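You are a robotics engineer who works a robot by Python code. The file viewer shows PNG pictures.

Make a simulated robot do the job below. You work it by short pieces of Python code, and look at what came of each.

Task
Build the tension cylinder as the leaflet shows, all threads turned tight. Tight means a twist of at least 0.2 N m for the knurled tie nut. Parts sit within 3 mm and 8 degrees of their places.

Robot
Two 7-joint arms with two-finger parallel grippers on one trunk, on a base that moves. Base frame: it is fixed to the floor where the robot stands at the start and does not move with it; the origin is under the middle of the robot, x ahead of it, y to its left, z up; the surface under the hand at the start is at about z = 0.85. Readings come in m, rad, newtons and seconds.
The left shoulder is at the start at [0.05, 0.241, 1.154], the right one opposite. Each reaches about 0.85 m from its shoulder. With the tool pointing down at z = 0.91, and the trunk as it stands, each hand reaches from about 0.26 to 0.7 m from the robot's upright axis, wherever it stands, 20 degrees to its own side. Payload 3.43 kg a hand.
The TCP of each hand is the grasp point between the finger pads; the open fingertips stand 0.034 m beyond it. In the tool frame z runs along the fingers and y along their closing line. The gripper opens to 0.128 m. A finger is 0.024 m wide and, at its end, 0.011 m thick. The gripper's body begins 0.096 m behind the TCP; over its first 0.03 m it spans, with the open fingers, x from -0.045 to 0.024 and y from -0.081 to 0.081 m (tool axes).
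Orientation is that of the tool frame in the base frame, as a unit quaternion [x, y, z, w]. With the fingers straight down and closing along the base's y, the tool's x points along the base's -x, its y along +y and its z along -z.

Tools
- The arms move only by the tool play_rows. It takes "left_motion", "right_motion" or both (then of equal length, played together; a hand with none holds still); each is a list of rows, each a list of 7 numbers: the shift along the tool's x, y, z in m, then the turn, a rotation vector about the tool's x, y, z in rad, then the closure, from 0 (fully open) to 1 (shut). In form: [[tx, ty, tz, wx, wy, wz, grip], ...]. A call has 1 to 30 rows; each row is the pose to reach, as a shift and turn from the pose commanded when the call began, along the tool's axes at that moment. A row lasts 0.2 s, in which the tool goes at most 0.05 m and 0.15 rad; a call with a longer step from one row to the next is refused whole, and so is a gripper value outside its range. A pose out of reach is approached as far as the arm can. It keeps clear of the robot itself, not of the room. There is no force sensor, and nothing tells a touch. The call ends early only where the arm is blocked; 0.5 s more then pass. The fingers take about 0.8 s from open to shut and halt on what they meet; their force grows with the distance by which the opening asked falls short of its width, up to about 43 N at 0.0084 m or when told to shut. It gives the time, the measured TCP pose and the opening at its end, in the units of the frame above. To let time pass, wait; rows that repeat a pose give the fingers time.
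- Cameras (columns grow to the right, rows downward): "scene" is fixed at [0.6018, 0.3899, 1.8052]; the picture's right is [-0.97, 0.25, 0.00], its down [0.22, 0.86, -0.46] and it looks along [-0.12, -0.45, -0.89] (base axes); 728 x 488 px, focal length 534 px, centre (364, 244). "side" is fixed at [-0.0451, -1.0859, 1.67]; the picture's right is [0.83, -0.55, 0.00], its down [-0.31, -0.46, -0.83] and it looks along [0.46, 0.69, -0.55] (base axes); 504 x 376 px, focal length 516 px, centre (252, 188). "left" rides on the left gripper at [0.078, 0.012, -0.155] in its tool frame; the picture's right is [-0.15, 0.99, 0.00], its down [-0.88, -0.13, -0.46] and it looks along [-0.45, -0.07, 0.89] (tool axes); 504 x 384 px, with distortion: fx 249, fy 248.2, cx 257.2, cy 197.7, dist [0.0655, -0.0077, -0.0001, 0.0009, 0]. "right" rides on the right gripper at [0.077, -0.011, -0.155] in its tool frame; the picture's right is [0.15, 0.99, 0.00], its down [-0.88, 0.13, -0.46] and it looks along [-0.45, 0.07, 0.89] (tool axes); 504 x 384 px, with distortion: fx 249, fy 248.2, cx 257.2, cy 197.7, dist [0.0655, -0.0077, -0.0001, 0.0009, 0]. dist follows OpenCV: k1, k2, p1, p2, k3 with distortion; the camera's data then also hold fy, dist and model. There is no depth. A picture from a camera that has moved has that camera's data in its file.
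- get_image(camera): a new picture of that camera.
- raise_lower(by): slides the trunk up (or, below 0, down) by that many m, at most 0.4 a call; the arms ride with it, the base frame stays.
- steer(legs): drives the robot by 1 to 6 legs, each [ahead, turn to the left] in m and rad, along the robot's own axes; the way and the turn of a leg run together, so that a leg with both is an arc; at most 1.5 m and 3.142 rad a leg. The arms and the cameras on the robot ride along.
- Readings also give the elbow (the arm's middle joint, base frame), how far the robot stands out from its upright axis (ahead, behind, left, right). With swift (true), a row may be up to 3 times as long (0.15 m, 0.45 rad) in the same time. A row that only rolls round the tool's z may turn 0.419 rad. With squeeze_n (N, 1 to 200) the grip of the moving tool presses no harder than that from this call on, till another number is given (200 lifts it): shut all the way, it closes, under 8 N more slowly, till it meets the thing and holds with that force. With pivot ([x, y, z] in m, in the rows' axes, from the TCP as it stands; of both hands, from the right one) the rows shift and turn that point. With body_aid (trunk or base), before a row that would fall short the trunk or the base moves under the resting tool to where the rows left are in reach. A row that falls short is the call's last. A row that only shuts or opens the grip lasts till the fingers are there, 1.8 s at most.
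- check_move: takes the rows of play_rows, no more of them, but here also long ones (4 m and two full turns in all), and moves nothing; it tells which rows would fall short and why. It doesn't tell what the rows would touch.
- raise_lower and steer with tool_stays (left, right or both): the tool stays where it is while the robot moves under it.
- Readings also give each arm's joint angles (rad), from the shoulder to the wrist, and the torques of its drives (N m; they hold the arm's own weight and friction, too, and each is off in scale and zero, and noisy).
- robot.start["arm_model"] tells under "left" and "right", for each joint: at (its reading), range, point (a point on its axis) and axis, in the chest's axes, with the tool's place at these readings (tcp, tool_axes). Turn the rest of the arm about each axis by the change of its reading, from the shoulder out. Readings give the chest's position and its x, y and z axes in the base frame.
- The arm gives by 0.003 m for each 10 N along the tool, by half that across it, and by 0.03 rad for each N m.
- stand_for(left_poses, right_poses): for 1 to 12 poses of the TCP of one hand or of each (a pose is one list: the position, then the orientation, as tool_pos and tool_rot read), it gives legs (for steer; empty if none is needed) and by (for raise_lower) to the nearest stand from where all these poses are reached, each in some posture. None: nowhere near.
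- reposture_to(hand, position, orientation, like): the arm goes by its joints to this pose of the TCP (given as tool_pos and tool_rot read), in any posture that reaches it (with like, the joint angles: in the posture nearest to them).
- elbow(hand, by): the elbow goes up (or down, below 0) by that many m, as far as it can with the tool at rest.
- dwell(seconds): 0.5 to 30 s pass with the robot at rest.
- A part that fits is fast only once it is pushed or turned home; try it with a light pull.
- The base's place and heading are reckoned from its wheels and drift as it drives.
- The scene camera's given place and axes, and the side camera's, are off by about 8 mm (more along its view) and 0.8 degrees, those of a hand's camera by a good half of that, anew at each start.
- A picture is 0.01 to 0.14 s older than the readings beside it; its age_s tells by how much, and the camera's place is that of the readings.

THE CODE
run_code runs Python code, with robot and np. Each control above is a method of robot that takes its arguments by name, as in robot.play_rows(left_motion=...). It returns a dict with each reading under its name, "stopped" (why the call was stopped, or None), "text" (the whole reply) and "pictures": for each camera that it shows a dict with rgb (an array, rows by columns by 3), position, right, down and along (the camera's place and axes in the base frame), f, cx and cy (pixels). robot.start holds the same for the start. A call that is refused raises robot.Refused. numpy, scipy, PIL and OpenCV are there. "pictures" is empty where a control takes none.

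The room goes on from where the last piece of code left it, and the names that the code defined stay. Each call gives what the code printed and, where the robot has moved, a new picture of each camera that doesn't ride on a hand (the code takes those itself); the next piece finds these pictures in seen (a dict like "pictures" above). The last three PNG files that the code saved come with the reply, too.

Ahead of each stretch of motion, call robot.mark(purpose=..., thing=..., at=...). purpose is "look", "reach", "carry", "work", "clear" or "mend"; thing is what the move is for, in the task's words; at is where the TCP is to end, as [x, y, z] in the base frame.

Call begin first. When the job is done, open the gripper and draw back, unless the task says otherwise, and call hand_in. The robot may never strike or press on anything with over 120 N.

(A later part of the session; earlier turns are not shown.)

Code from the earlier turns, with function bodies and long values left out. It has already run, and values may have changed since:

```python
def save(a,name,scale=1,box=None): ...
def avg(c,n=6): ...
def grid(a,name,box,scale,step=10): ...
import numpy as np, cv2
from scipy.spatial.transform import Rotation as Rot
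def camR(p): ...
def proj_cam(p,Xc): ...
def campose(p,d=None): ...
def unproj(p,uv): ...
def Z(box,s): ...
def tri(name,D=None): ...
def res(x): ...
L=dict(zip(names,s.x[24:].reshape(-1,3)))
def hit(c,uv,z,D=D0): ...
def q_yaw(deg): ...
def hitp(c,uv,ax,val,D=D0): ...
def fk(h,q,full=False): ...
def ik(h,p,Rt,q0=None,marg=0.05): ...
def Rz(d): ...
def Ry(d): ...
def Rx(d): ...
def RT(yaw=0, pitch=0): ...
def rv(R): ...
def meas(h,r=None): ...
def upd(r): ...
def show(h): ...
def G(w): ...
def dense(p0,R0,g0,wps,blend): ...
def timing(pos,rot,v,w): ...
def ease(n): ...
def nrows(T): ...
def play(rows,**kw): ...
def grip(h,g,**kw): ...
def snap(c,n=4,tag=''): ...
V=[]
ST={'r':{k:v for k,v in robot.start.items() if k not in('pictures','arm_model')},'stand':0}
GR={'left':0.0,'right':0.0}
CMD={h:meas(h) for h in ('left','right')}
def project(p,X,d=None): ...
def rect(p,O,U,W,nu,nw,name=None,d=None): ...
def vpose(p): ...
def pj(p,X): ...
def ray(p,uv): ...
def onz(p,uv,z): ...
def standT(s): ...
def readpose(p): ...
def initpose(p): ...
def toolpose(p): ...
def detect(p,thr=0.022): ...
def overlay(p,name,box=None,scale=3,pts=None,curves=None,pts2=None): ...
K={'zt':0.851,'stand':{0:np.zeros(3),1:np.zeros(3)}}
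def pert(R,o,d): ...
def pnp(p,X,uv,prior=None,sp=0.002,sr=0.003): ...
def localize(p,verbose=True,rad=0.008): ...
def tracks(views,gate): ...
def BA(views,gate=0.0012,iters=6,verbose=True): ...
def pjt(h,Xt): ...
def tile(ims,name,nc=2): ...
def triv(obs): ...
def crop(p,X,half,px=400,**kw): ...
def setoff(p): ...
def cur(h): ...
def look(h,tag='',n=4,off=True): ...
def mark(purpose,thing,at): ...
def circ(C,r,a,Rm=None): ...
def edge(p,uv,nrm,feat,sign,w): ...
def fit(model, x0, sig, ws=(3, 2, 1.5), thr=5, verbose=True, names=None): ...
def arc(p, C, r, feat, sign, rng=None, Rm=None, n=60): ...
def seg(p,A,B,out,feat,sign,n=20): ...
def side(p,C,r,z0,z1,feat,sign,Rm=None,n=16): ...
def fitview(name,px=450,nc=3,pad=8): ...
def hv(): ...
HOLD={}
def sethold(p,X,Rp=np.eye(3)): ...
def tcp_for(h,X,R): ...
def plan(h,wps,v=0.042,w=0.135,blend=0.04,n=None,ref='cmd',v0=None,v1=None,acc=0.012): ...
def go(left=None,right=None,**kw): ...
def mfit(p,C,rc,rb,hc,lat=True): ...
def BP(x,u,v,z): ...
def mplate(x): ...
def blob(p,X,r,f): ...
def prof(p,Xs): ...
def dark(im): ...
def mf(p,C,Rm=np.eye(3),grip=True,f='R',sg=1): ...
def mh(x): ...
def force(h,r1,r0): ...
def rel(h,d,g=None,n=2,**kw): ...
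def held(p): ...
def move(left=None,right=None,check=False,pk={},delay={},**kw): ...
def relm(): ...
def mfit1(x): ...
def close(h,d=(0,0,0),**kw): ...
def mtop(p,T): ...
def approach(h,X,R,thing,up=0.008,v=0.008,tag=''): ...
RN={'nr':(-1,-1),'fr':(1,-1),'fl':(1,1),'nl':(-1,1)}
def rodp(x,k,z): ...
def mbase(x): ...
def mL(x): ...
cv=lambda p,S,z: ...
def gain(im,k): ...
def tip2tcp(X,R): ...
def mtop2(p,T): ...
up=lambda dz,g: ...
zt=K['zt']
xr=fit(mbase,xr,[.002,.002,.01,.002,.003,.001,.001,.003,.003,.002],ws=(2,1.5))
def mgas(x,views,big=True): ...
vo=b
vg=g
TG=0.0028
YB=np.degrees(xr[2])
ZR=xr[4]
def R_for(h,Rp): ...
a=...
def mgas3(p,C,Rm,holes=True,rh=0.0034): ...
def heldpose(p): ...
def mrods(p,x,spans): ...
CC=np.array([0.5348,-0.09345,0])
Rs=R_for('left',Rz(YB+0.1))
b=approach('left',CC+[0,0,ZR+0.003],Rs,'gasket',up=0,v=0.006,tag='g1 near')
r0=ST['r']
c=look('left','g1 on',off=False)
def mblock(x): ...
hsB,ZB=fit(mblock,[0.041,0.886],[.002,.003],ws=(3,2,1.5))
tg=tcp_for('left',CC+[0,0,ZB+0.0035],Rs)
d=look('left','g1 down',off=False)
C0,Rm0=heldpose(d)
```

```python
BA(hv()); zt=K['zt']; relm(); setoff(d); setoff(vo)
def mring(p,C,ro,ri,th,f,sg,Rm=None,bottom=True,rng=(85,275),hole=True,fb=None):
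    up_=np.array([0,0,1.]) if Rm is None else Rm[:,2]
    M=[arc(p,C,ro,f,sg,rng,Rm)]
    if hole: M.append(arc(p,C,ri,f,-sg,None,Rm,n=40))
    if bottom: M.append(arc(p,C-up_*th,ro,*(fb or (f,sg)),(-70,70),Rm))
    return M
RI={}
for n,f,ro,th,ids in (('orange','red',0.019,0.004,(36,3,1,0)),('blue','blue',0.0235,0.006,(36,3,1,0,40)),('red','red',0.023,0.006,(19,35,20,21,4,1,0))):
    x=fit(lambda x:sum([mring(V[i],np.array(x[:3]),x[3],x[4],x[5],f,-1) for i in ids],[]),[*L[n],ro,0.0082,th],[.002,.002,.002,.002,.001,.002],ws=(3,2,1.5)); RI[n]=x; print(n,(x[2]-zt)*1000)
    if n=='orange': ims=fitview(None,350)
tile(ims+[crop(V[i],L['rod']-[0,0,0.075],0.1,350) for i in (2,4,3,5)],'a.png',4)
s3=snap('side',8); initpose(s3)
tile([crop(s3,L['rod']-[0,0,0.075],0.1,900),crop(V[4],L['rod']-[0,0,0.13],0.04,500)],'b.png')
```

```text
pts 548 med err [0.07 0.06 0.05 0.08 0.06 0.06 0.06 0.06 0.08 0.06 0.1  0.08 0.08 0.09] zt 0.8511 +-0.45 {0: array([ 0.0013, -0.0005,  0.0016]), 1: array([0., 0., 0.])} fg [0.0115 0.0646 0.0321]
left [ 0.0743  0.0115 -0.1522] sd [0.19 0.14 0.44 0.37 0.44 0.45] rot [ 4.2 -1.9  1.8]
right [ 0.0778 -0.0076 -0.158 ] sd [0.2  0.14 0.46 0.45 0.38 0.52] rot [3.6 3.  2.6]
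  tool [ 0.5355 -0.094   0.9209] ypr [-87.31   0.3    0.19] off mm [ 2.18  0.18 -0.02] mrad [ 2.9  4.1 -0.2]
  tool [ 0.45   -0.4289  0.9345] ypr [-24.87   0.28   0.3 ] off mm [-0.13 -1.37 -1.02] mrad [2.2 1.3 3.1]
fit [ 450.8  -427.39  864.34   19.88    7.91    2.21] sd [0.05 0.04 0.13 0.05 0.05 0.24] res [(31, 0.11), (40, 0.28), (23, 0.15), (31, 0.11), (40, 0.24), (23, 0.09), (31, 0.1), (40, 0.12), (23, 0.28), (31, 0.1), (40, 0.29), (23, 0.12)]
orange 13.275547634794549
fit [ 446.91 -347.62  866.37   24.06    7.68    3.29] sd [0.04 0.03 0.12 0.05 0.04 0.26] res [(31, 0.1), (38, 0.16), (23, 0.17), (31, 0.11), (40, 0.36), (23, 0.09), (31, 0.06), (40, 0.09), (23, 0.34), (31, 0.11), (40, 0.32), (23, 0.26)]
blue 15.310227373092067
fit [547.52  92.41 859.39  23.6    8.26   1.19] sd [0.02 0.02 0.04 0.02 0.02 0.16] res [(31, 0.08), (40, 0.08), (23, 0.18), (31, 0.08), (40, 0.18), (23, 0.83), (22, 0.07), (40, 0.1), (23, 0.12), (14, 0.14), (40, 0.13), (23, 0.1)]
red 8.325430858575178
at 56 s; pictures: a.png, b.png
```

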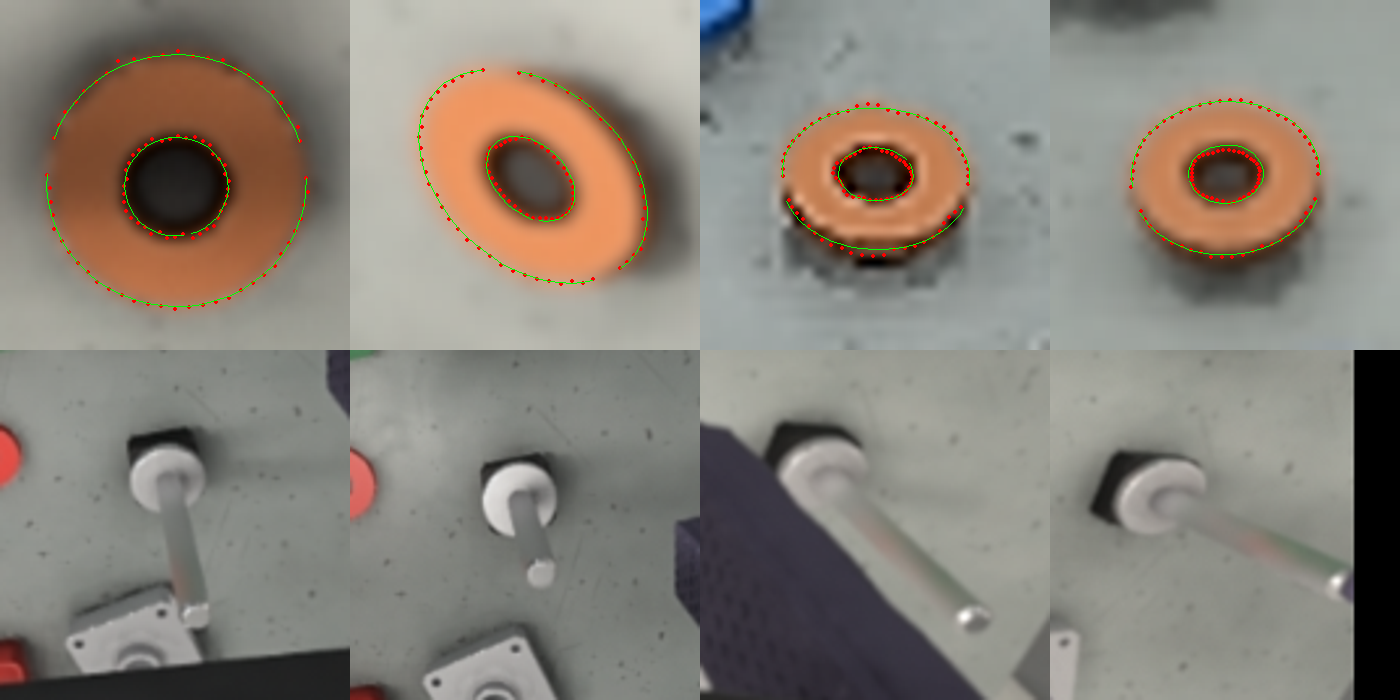

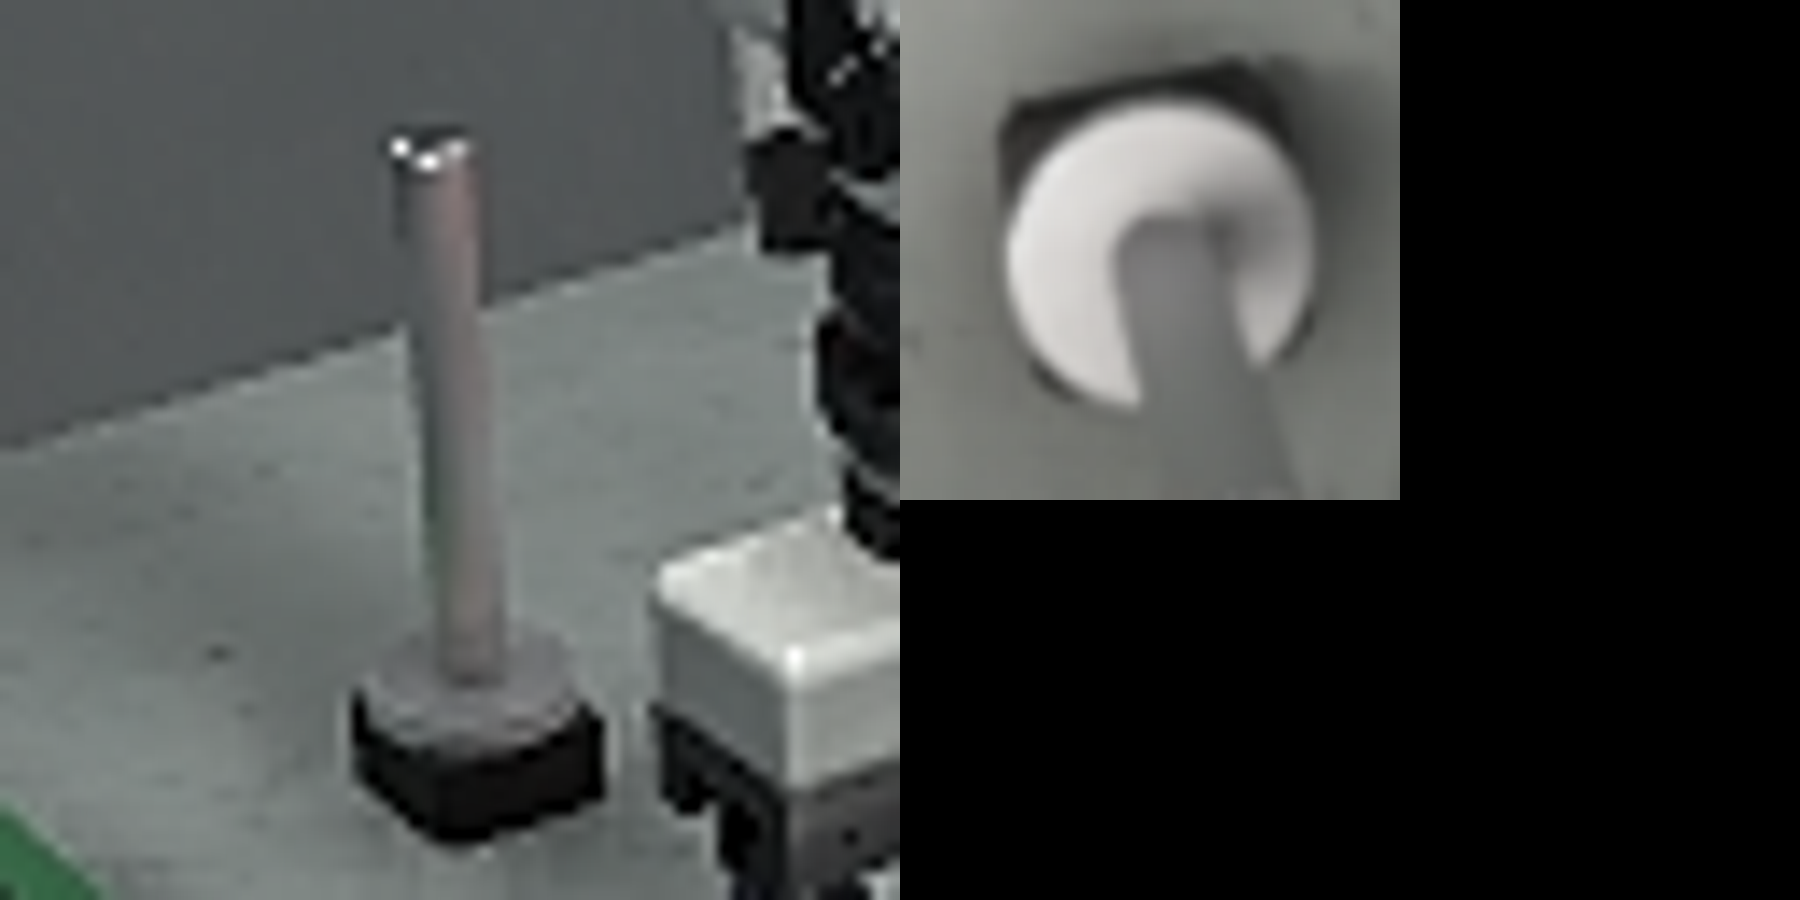

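```python
def release(h,w,dz=0.0,n=2):
    Rc_=CMD[h][1]; dd=[float(v) for v in Rc_.T@np.array([0,0,dz])]
    rows=([dd+[0,0,0,GR[h]]] if dz else [])+[dd+[0,0,0,G(w)]]
    r=play({h:rows}); print('open',r[h+'_gripper_width']); assert r[h+'_gripper_width']>w-0.004
mark('clear','gasket',cur('left')[0]+[0,0.05,0.06])
release('left',0.098,-0.0018)
e=look('left','g1 released',off=False)
p0,R0=cur('left'); PR=L['rod'].copy()
WL=[(p0+[0,0,0.055],R0,None,0.025),([0.545,0.02,1.05],R0,G(0.098)),([PR[0],PR[1]-0.03,1.095],RT(-87),G(0.045)),([PR[0],PR[1],1.075],RT(-87))]
O=RI['orange']; Ro=RT(-25); po=np.array([O[0],O[1],O[2]-0.0045+0.033])
WR=[(po+[0,0,0.001],Ro,G(0.056),0.012)]
mark('reach','orange ring',po)
go(left=WL,right=WR); show('left'); show('right')
a=look('left','rod hover'); vr=a; b=look('right','orange pre')
x=fit(lambda x:mring(b,np.array([x[0],x[1],O[2]]),O[3],O[4],O[5],'red',-1),O[:2],[.002,.002]); t,R=toolpose(b); print('in tool',R.T@(np.array([x[0],x[1],O[2]])-t))
save(a['rgb'],'l.png',2); save(b['rgb'],'r.png',2); crop(e,CC+[0,0,ZB],0.06,800,curves=[pj(e,np.array([BP([*CC[:2],xr[2]],u*0.0408,v*0.0408,ZB+TG) for u,v in ((1,1),(1,-1),(-1,-1),(-1,1),(1,1))]))]).save('a.png')
```

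```text
open 0.0975
view 43 left n 61 / 74 med px 0.08 vs reading mm [ 0.57 -0.42  0.71] mrad [ 0.9  0.5 -0.3]
left t 59.8 p [0.5718 0.2092 1.0775] ypr [-87.08  -0.24  -0.09] w 0.0453 q [1.936, 0.791, -1.578, 1.763, 1.878, -1.763, -0.518] tau [13.04, -1.0, 5.6, -0.14, -0.24, -0.16, 0.25]
   meas-cmd mm [4.19 1.46 2.48] mrad [-1.4  5.4 -1.6] base [0.1319, -0.0017, -0.001] chest [0.1309, 0.0001, 1.1653]
right t 59.8 p [ 0.4518 -0.4263  0.8953] ypr [-25.07  -0.27  -0.17] w 0.0567 q [1.58, 1.637, -1.7, 2.136, -1.641, 1.471, -2.203] tau [5.23, -0.27, 5.27, 0.19, -0.05, 0.01, 0.05]
   meas-cmd mm [ 0.86 -0.28  0.45] mrad [-2.6 -1.7  1.9] base [0.1319, -0.0017, -0.001] chest [0.1309, 0.0001, 1.1653]
view 44 left n 145 / 219 med px 0.15 vs reading mm [-0.04  0.28 -0.34] mrad [-2.2  0.6 -0.3]
  tool [0.5718 0.2091 1.0764] ypr [-87.09  -0.38  -0.1 ] off mm [4.22 1.38 1.38] mrad [-3.9  5.5 -1.8]
view 45 right n 46 / 52 med px 0.14 vs reading mm [-0.63 -0.15 -0.15] mrad [-0.6  0.5  1.3]
  tool [ 0.451  -0.4262  0.895 ] ypr [-24.91  -0.24  -0.17] off mm [ 0.08 -0.21  0.12] mrad [-2.3 -1.1  4.7]
fit [ 450.78 -427.39] sd [0.05 0.04] res [(31, 0.16), (40, 0.22), (23, 0.43)]
in tool [-0.0001 -0.0011  0.0306]
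at 60 s; pictures: scene, side, l.png, r.png, a.png
```

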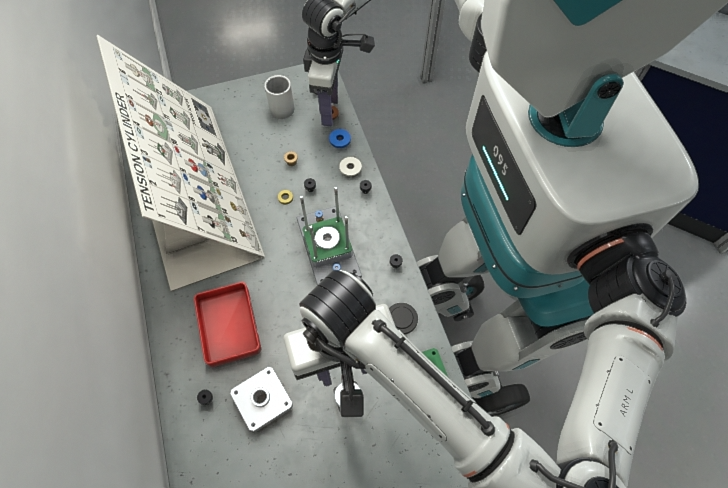

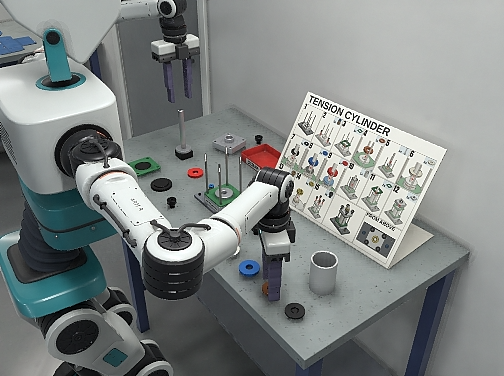

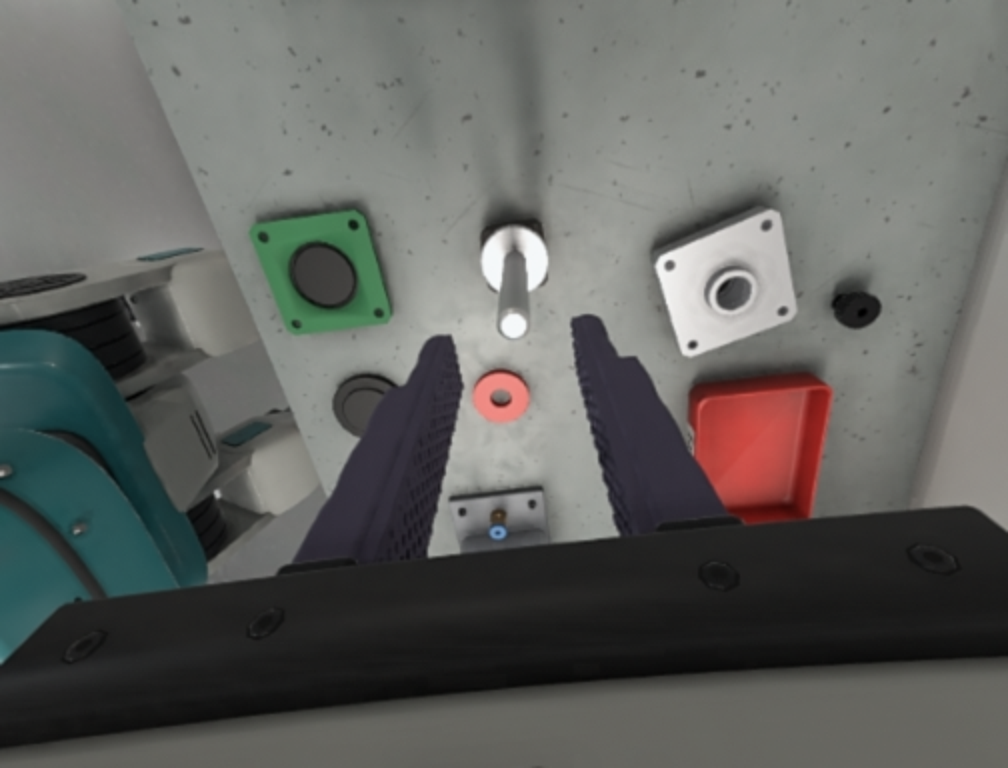

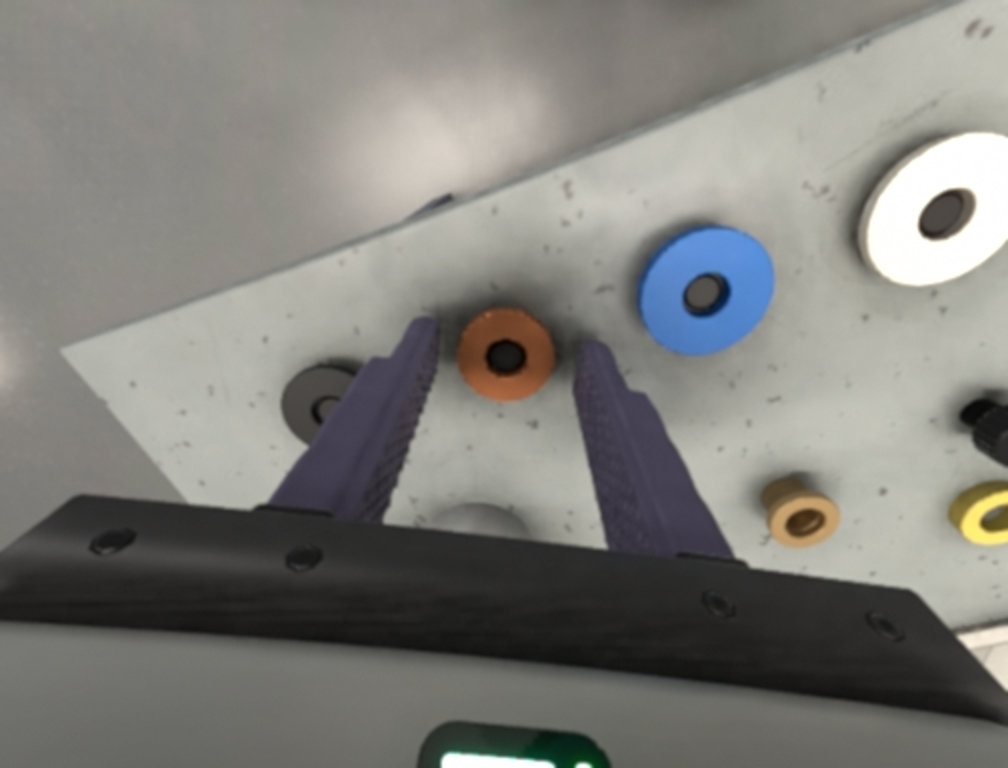

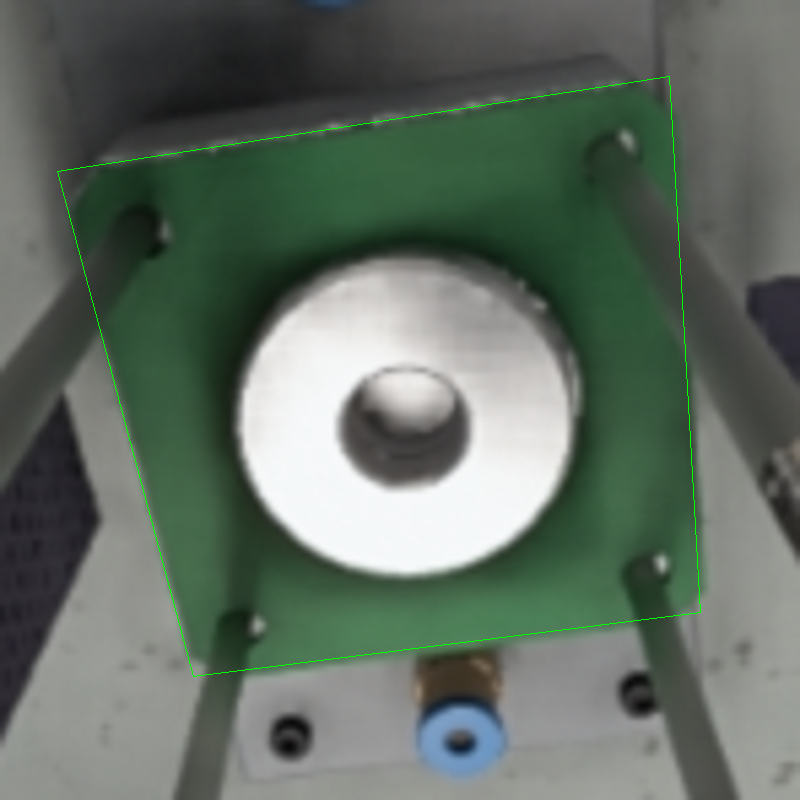

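```python
close('right',[0,-0.0011,0.0017])
g=look('right','orange grip')
def mringg(p,C,x,f,sg=-1):  # gripped ring: only the free arcs
    return [arc(p,C,x[3],f,sg,(125,235)),arc(p,C,x[4],f,-sg,None,n=40),arc(p,C-[0,0,x[5]],x[3],f,sg,(-55,55))]
x=fit(lambda x:mringg(g,np.array([x[0],x[1],O[2]]),O,'red'),O[:2],[.002,.002]); sethold(g,[x[0],x[1],zt+0.009]); t,R=toolpose(g)
ZS=xr[7]; Rs=R_for('right',Rz(YB+25)); tg=tcp_for('right',CC+[0,0,ZS+0.007],Rs)
W=[(t+[0,0,0.04],R,None,0.025),([0.49,-0.27,1.06],Rz(15)@R),(tcp_for('right',CC+[0,-0.01,ZR+0.045],Rs),Rs),(tcp_for('right',CC+[0,0,ZR-0.01],Rs),Rs,None,0.02),(tg,Rs,None,0.025)]
if 0.035<ST['r']['right_gripper_width']<0.042:
    mark('carry','orange ring',tg); go(right=W,blend=0.03); show('right')
    a=look('right','orange near'); print(held(a)-CC); save(a['rgb'],'r.png',2); crop(a,held(a),0.045,900).save('a.png')
```

```text
width 0.0386 t 60.6
view 46 right n 42 / 52 med px 0.14 vs reading mm [-0.36  0.83  0.07] mrad [0.8 0.5 2.1]
  tool [ 0.4508 -0.4271  0.8936] ypr [-24.88  -0.23  -0.17] off mm [ 0.37 -0.12  0.41] mrad [-2.2 -1.1  5.2]
fit [ 450.83 -427.26] sd [0.05 0.05] res [(18, 0.2), (40, 0.3), (18, 0.48)]
hold [ 0.0001 -0.      0.0335]
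right t 64.8 p [ 0.5359 -0.0923  0.9374] ypr [ 2.52 -0.12  0.11] w 0.0386 q [1.702, 0.532, -1.702, 1.915, -1.485, 1.473, -1.813] tau [12.77, 0.32, 5.91, -0.33, -0.04, -0.03, 0.08]
   meas-cmd mm [1.51 0.92 1.23] mrad [ 2.6  1.1 -1.2] base [0.1319, -0.0017, -0.001] chest [0.1302, -0.0007, 1.1676]
view 47 right n 93 / 113 med px 0.13 vs reading mm [-1.33 -0.28  0.24] mrad [-0.3 -0.1 -0.6]
  tool [ 0.5342 -0.0927  0.937 ] ypr [ 2.48 -0.08  0.09] off mm [-0.16  0.52  0.85] mrad [ 2.2  1.8 -1.9]
[-0.0006  0.0008  0.9035]
at 65 s; pictures: scene, side, r.png, a.png
```

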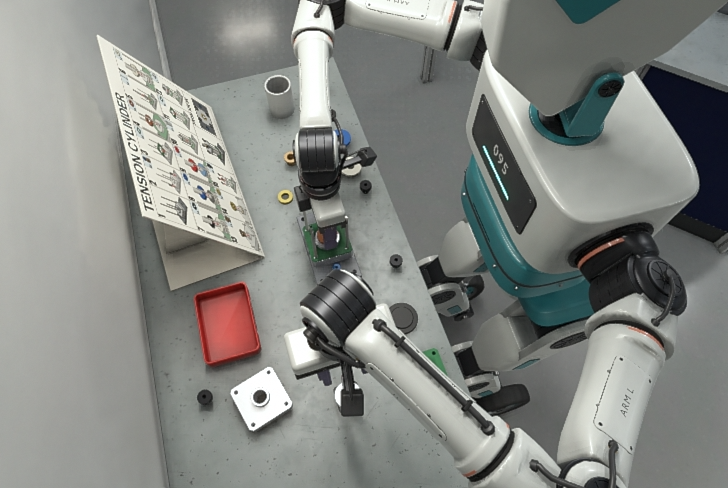

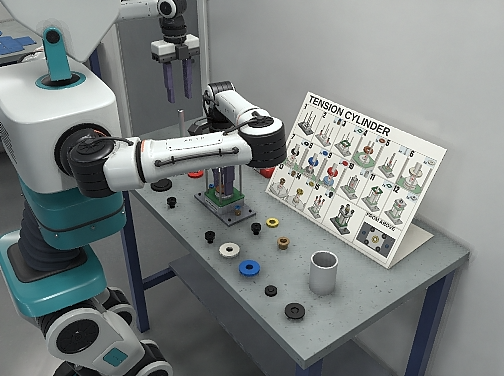

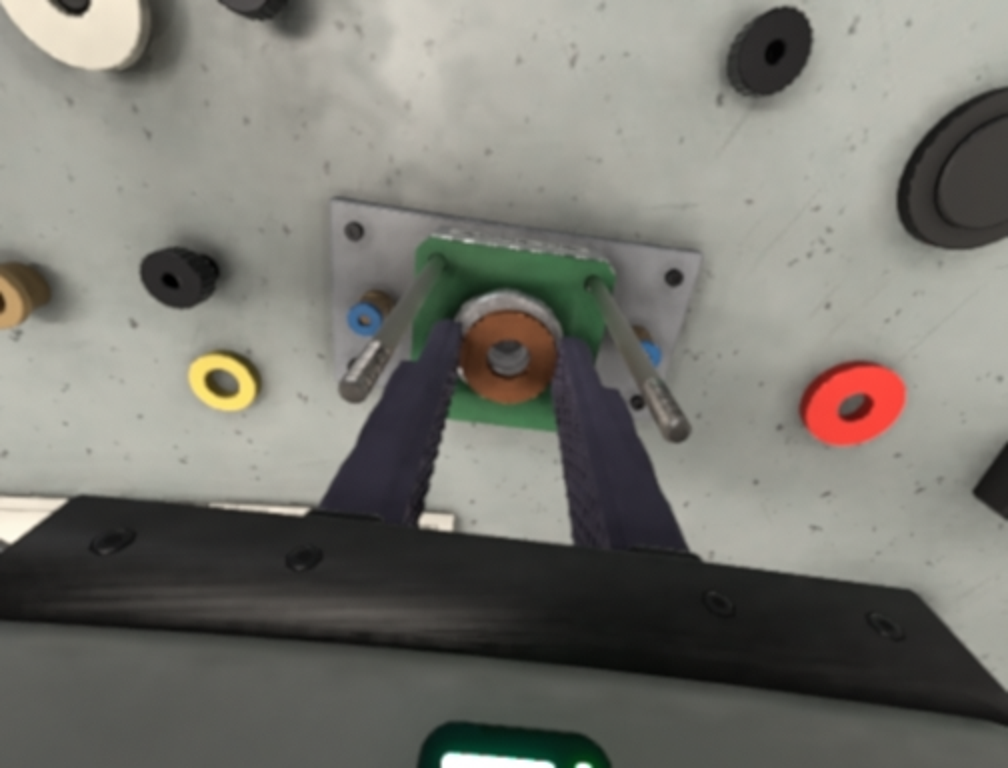

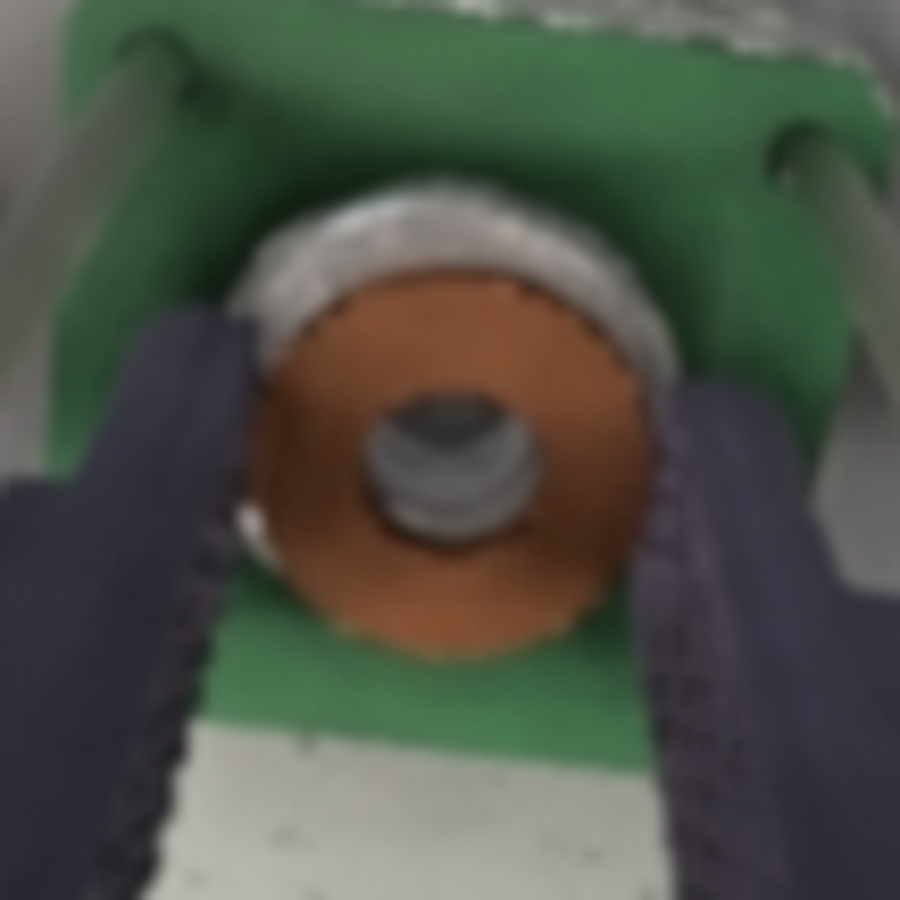

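```python
TO=O[2]-zt-0.009
def chk(p,D,f,th,sg=-1):
    C0=held(p)+[0,0,th]; x=fit(lambda x:mringg(p,C0+[x[0],x[1],0],D,f,sg),[0,0],[.002,.002]); return x
chk(a,O,'red',TO); r0=ST['r']
tg=tcp_for('right',CC+[0,0,ZS+0.0003],Rs); mark('carry','orange ring',tg)
go(right=[(tg+[0,0,0.004],Rs),(tg,Rs)],v=0.004,blend=0.002)
b=look('right','orange down'); print(held(b)-CC,ZS,force('right',ST['r'],r0)); chk(b,O,'red',TO)
crop(b,held(b),0.035,700,curves=[pj(b,circ(CC+[0,0,ZS],r,np.linspace(0,6.3,60))) for r in (0.0232,0.0091)]).save('a.png')
```

```text
fit [ 0.32 -0.06] sd [0.05 0.06] res [(18, 0.22), (38, 0.69), (18, 0.15)]
view 48 right n 95 / 121 med px 0.13 vs reading mm [-0.38 -0.5  -0.28] mrad [ 1.4  0.1 -0.6]
  tool [ 0.5357 -0.0943  0.9304] ypr [ 2.96 -0.53 -0.13] off mm [ 0.79 -0.47  1.35] mrad [ 3.1 -3.3 -0.7]
[ 0.0011 -0.001   0.8969] 0.8960736942413219 [-0.2002 -1.1288  2.6306]
fit [ 0.5  -0.23] sd [0.05 0.07] res [(18, 0.25), (36, 0.74), (18, 0.27)]
at 65 s; pictures: scene, side, a.png
```

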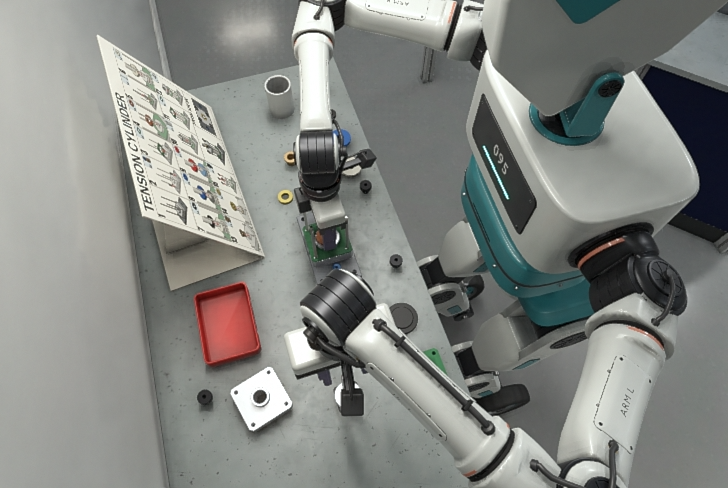

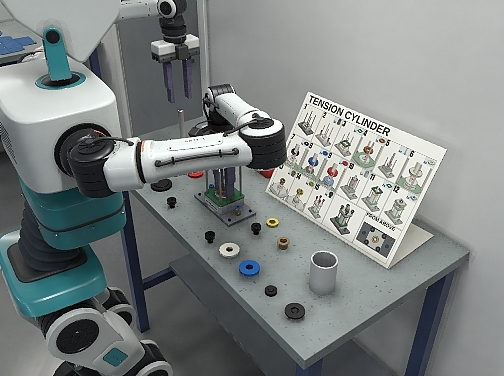

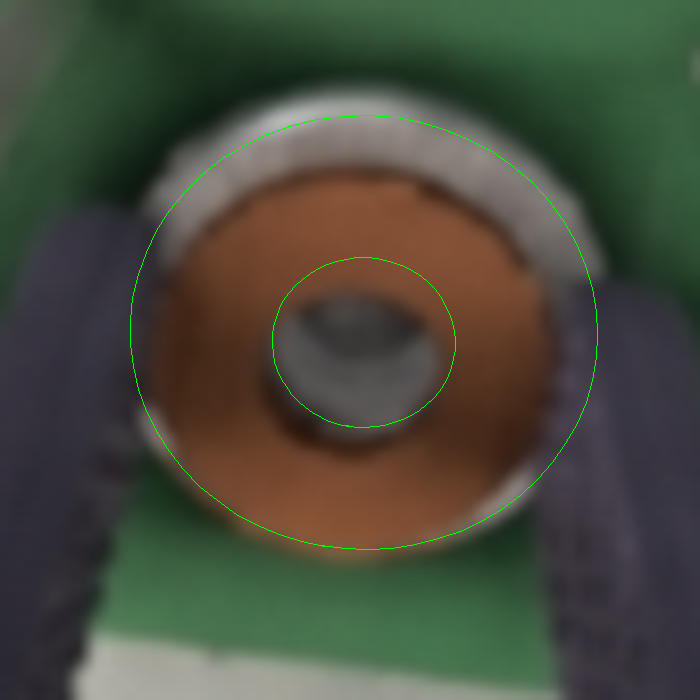

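```python
def jac(h,q,zoff=0.0):
    t,R,pts,ax=fk(h,q,True); return np.r_[np.cross(ax,t+R[:,2]*zoff-pts).T,ax.T]
for h in ('left','right'):
    vs=[p for p in V if p['cam']==h and p.get('n',0)>=8 and p['stand']==1]
    print(h)
    for p0_,p1_ in zip(vs[:-1],vs[1:]):
        dc=np.r_[p1_['cmd'][0]-p0_['cmd'][0],rv(p1_['cmd'][1]@p0_['cmd'][1].T)]
        if np.linalg.norm(dc[:3])>0.06 or np.linalg.norm(dc[3:])>0.05: continue
        (t0,R0),(t1,R1)=toolpose(p0_),toolpose(p1_); da=np.r_[t1-t0,rv(R1@R0.T)]
        q0,q1=np.array(p0_['r'][h+'_joint angles']),np.array(p1_['r'][h+'_joint angles']); J=jac(h,(q0+q1)/2)
        dch=p1_['r']['chest position'][2]-p0_['r']['chest position'][2]
        e=np.linalg.pinv(J)@(da-dc)
        print(p1_['id'],p1_['tag'][:12].ljust(12),'cmd',np.round(dc*1000,1),'err',np.round((da-dc)*1000,1),'dq',np.round((q1-q0)*1000).astype(int),'eq',np.round(e*1000,1),'ch %.1f'%(dch*1000))
```

```text
left
11 fit2 again   cmd [ 0.  0. 42. -0. -0.  0.] err [  2.9   1.3 -14.8 -19.4  12.2 -11.5] dq [ 70   9 -28  -3  93 -31 -35] eq [-32.  -10.1  11.4 -49.2  15.6  21.4 -50.5] ch -3.6
12 fit2 pre     cmd [  7.1  26.9 -43.4   6.    5.1   1.7] err [ 0.   0.9 -1.2  4.8  2.6 -2.4] dq [-86  19  10 -54 -32  54 -69] eq [-1.9 -3.6 -1.1 -8.   0.3 -2.6 -7.5] ch 0.1
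13 fit2 grip    cmd [-0.2 -1.1 -0.   0.   0.   0. ] err [-0.1 -0.1  0.   0.1  0.1  0.3] dq [ 2  0  0  1 -2  0  3] eq [ 0.2  0.2 -0.2  0.8 -0.2 -0.2  1. ] ch 0.0
15 fit2 near    cmd [ -0.1  -7.1 -14.6  -0.    0.    0. ] err [ 0.4  0.7  0.2 -1.2  0.3  0.1] dq [-26 -21 -16 -16 -33  21   9] eq [-0.4  2.9  0.6  0.   1.3  0.5 -3.1] ch 0.0
16 fit2 press   cmd [ -0.2  -0.6 -15.7  -0.    0.    0. ] err [-0.4 -0.2  4.  -2.4 -2.8 -0.6] dq [-23  -2 -14  -4 -30  19   0] eq [ 6.2  2.1  5.1  5.4  3.9 -3.   2.5] ch 0.1
17 fit2 press2  cmd [ 0.  0. -9.  0.  0.  0.] err [-0.2  0.3  8.8 -9.8 -4.5  0.6] dq [-7  7  2  4 -7  9 -2] eq [11.5 10.1 12.5 12.6 10.2 -3.4  2.1] ch 0.7
18 fit2 pull    cmd [ 0.  0. 16.  0.  0.  0.] err [  0.2  -0.4 -15.9  11.4   4.5   0.2] dq [  6  -7   4   2   5 -16   7] eq [-22.5 -12.8 -22.6 -15.9 -24.9  12.9  -0.3] ch -1.1
35 g1 pre       cmd [  1.2   0.8 -53.4  -3.   -2.2  -4. ] err [-0.2 -0.8 -1.4  1.4 -4.3 -5.4] dq [-122  -14 -114   -3 -201   77   18] eq [-1.7 -5.2 -3.2  1.7 -8.2  1.2  2.2] ch 5.6
37 g1 grip      cmd [ 0.2  0.5 -0.   0.   0.   0. ] err [-0.   0.3 -0.2  0.1  0.1 -0.3] dq [ 0  2 -2  1  0 -2 -2] eq [-0.3  0.9 -0.5  0.3 -0.5  0.2 -0.9] ch 0.0
39 g1 near      cmd [ -0.1   0.5 -12.5   3.9  -1.1  -3.4] err [ 0.8  1.4 -0.5 -2.5 -0.1 -4.6] dq [ -7   9 -31  21   0  35  -7] eq [-1.9  6.1  0.1  4.9 -1.7  2.3 -5.8] ch 0.2
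40 g1 on        cmd [ -0.9  -1.4 -10.6   2.5  -0.3   4.7] err [-0.5  0.5 -0.2  1.4  1.9  0.8] dq [-16  -3 -12  12 -14  12  17] eq [-0.3  0.6 -0.2  1.1  1.4 -1.3  1.2] ch 0.0
43 g1 released  cmd [ 0.   0.  -1.8  0.   0.   0. ] err [0.1 0.1 0.1 0.  0.5 0.1] dq [-4  0 -2  0 -2  2  0] eq [ 0.   0.2  0.3 -0.4  0.6 -0.4 -0.6] ch 0.0
right
21 fit1 pre     cmd [ -5.7   8.7 -46.9   3.    6.    1.6] err [ 0.3  0.1  2.1 -0.   2.2 -1. ] dq [-78 -23 -42 -12 -37 -80  -3] eq [ 2.8 -1.7  2.2 -4.4  3.5  5.2 -0.9] ch 5.9
22 fit1 grip    cmd [-0.6  0.1 -2.   0.   0.   0. ] err [-0.7 -1.  -0.3 -0.5 -0.  -0.2] dq [-4  5 -4 11 -3 -6  3] eq [ 0.1  4.2 -0.7  6.7 -0.8 -1.   2.7] ch -0.1
24 fit1 near    cmd [ -2.4  14.3 -14.1  -3.4  -1.    0.5] err [-1.2  0.5 -0.2  4.1  1.2 -0.6] dq [-29 -38 -26   6 -43 -44  43] eq [-1.6  2.9  0.6  3.8  1.3 -3.2  1.1] ch 4.0
25 fit1 press   cmd [  1.3  -0.7 -15.3   0.   -0.    0. ] err [-0.1 -0.1  3.9  0.5 -0.2  0. ] dq [-26  -4  -9 -11 -23 -19  -8] eq [7.  1.8 4.6 2.2 7.8 6.9 0.3] ch 0.5
26 fit1 pull    cmd [0. 0. 7. 0. 0. 0.] err [ 0.1  0.1 -2.7 -0.  -2.2 -0.5] dq [ 5  2  9  5  4 10  3] eq [-4.7 -0.1 -3.3  0.7 -7.9 -6.2  1.5] ch -0.9
28 fit1 press2  cmd [  0.    0.  -17.5   0.    0.    0. ] err [ 0.2 -0.  10.7  7.4 -2.8  3.1] dq [-19   4  -2  -7 -13 -19 -12] eq [16.9  8.3 13.9  6.4 22.1 13.5 -6.3] ch 0.5
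29 fit1 pull2   cmd [ 0.   0.  14.5  0.   0.   0. ] err [ -0.2  -0.1 -11.4  -8.6   4.6  -2.7] dq [ 8 -4  5  6  6 18 12] eq [-17.8  -9.5 -14.8  -8.4 -21.8 -12.7   5.2] ch -0.4
32 fit1 tippres cmd [  0.   0. -28.   0.   0.   0.] err [-0.4 -0.2 21.6  0.2 -9.4  1. ] dq [ 21  -2 -36  -2   0 -30  -5] eq [39.2  7.4 25.4 13.4 36.6 33.8  3.7] ch -4.0
33 fit1 regrip  cmd [0. 0. 8. 0. 0. 0.] err [  0.7   1.  -20.5   2.8  11.9   0. ] dq [-25  -3  -6  -3 -18 -12   3] eq [-38.6  -9.7 -22.5 -18.7 -30.3 -33.1  -7.6] ch -1.0
34 fit1 pull3   cmd [0. 0. 3. 0. 0. 0.] err [-0.  -0.1 -3.   1.6  0.1  0.4] dq [ 0  1  0  2  0 -1 -1] eq [-5.7  0.8 -3.2 -0.5 -6.  -6.4 -1.2] ch -0.1
45 orange pre   cmd [  0.8   1.5 -40.6  -6.9  -2.2  -2.2] err [ 0.2  1.2  1.1 -4.5 -2.5  1.5] dq [ -80  -14  -61    5  -82 -119   22] eq [ 1.7 -1.9  2.1  6.3 -3.4  3.4  6.8] ch -0.4
46 orange grip  cmd [-0.5 -1.  -1.7  0.   0.   0. ] err [0.3 0.1 0.3 0.2 0.1 0.6] dq [-4  0 -2 -1 -1 -5 -3] eq [ 0.5 -0.9  0.6 -0.7  0.8  0.9 -0.5] ch 0.0
48 orange down  cmd [ 0.5 -0.6 -7.1 -4.4 -2.9  7.1] err [ 0.9 -1.   0.5  0.9 -5.1  1.2] dq [-11   0  -8   1 -23  -9  -7] eq [ 1.4  4.  -0.   2.9 -3.9 -1.4 -1.9] ch 0.1
at 65 s; pictures: none, as the robot has not moved
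```

```python
def mro(p,T,ro,f,sg=-1,ri=None):
    M=[arc(p,T,ro,f,sg,(122,238)),arc(p,T,ro,f,sg,(-58,58))]
    if ri: M.append(arc(p,T,ri,f,-sg,(-80,80),n=40))
    return M
for p in (g,a,b):
    C0=held(p)+[0,0,TO]; x=fit(lambda x:mro(p,C0+[x[0],x[1],0],x[2],'red'),[0,0,O[3]],[.002,.002,.0005])
err=held(b)-CC+[0.0002,-0.0001,0]
rel('right',[-err[0]*0.9,-err[1]*0.9,0.0005],n=2)
c=look('right','orange down2'); print(held(c)-CC,ZS,force('right',ST['r'],r0))
```

```text
fit [-0.52  0.04 20.38] sd [0.06 0.08 0.04] res [(19, 0.15), (19, 0.24)]
fit [ 0.11  0.04 20.27] sd [0.05 0.08 0.04] res [(19, 0.09), (19, 0.28)]
fit [ 0.35  0.04 20.23] sd [0.05 0.08 0.04] res [(19, 0.2), (19, 0.28)]
view 49 right n 92 / 117 med px 0.13 vs reading mm [-1.16 -0.57 -0.61] mrad [-0.9 -0.7 -0.2]
  tool [ 0.535  -0.0936  0.9304] ypr [ 2.96 -0.73 -0.28] off mm [ 1.29 -0.7   0.85] mrad [ 0.7 -7.  -0.8]
[ 0.0006 -0.0003  0.8969] 0.8960736942413219 [ 1.2834 -1.8649  2.6871]
at 66 s; pictures: scene, side
```

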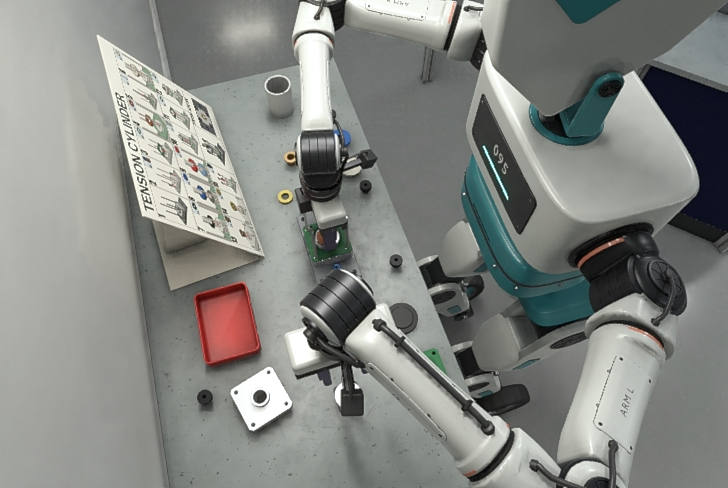

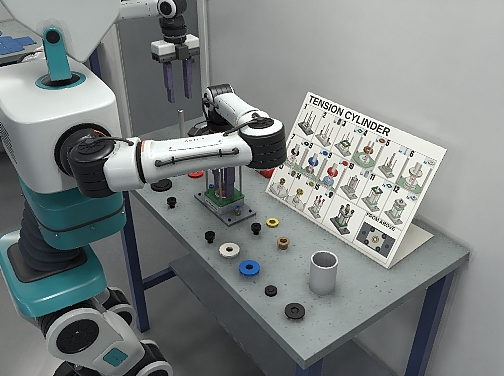

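```python
rel('right',[0,0,0.0014],n=1)
c=look('right','orange down3'); print(held(c)-CC,ZS,force('right',ST['r'],r0))
C0=held(c)+[0,0,TO]; x=fit(lambda x:mro(c,C0+[x[0],x[1],0],x[2],'red'),[0,0,O[3]],[.002,.002,.0005])
crop(c,held(c),0.035,700,curves=[pj(c,circ(CC+[0,0,ZS+TO+held(c)[2]-0.8968],r,np.linspace(0,6.3,60))) for r in (0.0199,0.008)]).save('a.png')
```

```text
view 50 right n 91 / 110 med px 0.13 vs reading mm [-0.3  -0.69 -0.05] mrad [ 0.9 -2.2 -1.6]
  tool [ 0.5343 -0.0936  0.9303] ypr [ 2.99 -0.58 -0.15] off mm [ 0.55 -0.68 -0.62] mrad [ 2.8 -4.3 -0.2]
[-0.0003 -0.0002  0.8968] 0.8960736942413219 [ 0.0975 -0.4405  1.0128]
fit [ 0.41  0.09 20.29] sd [0.06 0.09 0.05] res [(19, 0.34), (19, 0.22)]
at 67 s; pictures: scene, side, a.png
```

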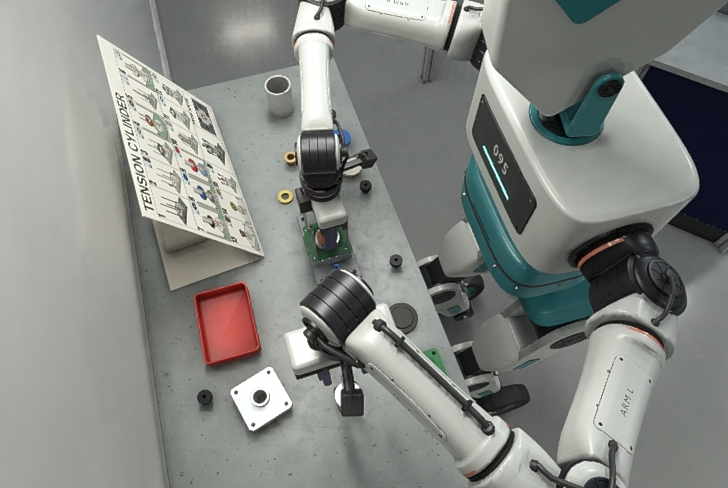

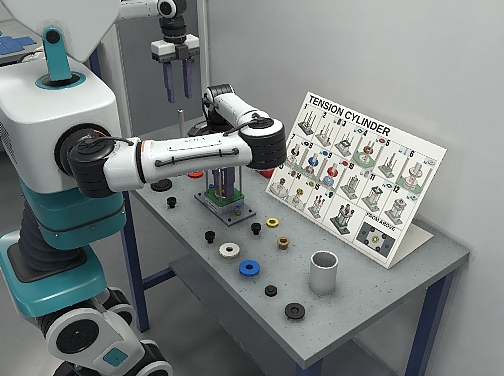

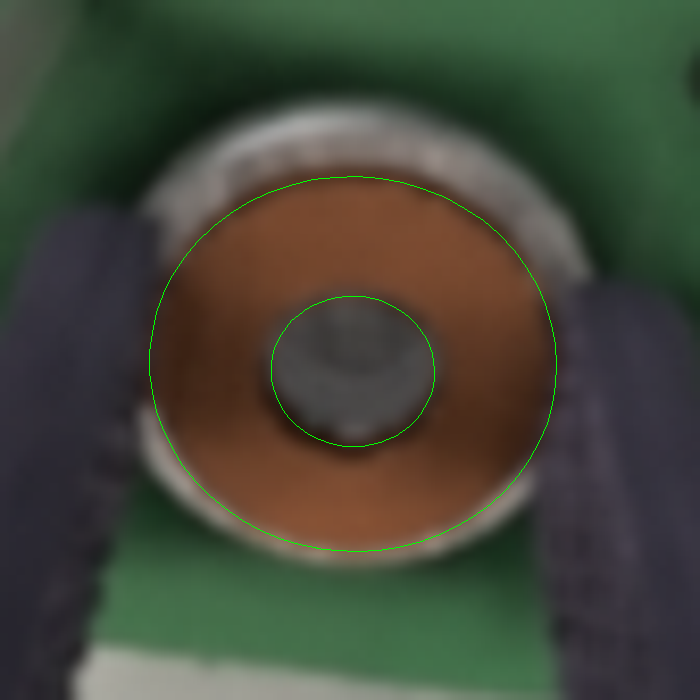

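```python
mark('clear','orange ring',cur('right')[0]+[0,0,0.13])
release('right',0.052)
d=look('right','orange released'); 
for zz in (0.0040,0.0045,0.005):
    x=fit(lambda x:[arc(d,CC+[x[0],x[1],ZS+zz],x[2],'red',-1,(70,290)),arc(d,CC+[x[0],x[1],ZS+zz],x[3],'R',1,(-80,80),n=40),arc(d,CC+[x[0],x[1],ZS+zz],x[3],'R',1,(120,240),n=40)],[0,0,0.02,0.0085],[.002,.002,.001,.001])
ims=fitview(None,600)
def mrod(x,views):
    C=np.array([x[0],x[1],0]); M=[]
    for p in views:
        M+=side(p,C,x[2],0.895,0.995,'any',0)+[arc(p,C+[0,0,x[3]],x[4],'lum',-1,(-140,140))]
    M+=[arc(vr,C+[0,0,x[5]],x[6],'lum',-1),arc(V[0],C+[0,0,x[5]],x[6],'lum',-1,(90,270)),arc(V[4],C+[0,0,x[5]],x[6],'lum',-1)]
    return M
xp=fit(lambda x:mrod(x,[vr,V[4],V[2],V[0],V[5]]),[*PR[:2],0.0075,0.878,0.0235,1.009,0.0062],[.002,.002,.001,.003,.002,.003,.001],ws=(3,2,1.5))
tile(ims+fitview(None,600)[:3],'a.png')
```

```text
open 0.0529
view 51 right n 91 / 110 med px 0.13 vs reading mm [-0.85 -0.25  1.18] mrad [-0.4 -1.2 -0.1]
  tool [ 0.5338 -0.0931  0.9303] ypr [ 3.   -0.46 -0.62] off mm [ 0.11 -0.24 -0.65] mrad [-5.4 -2.6 -0.1]
fit [ 0.16 -0.07 19.78  9.03] sd [0.06 0.05 0.06 0.05] res [(35, 0.36), (15, 0.13), (13, 0.2)]
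fit [-0.05 -0.09 19.73  9.  ] sd [0.06 0.05 0.06 0.05] res [(35, 0.36), (15, 0.13), (13, 0.2)]
fit [-0.27 -0.12 19.67  8.98] sd [0.06 0.05 0.06 0.05] res [(35, 0.36), (15, 0.13), (13, 0.2)]
fit [ 570.31  208.05    7.84  878.8    23.3  1009.64    5.99] sd [0.03 0.04 0.04 0.15 0.03 0.19 0.05] res [(16, 0.14), (16, 0.21), (46, 0.22), (8, 0.08), (13, 0.35), (46, 0.09), (15, 0.14), (16, 0.18), (43, 0.11), (14, 0.21), (15, 0.27), (46, 0.18)]
at 67 s; pictures: scene, side, a.png
```

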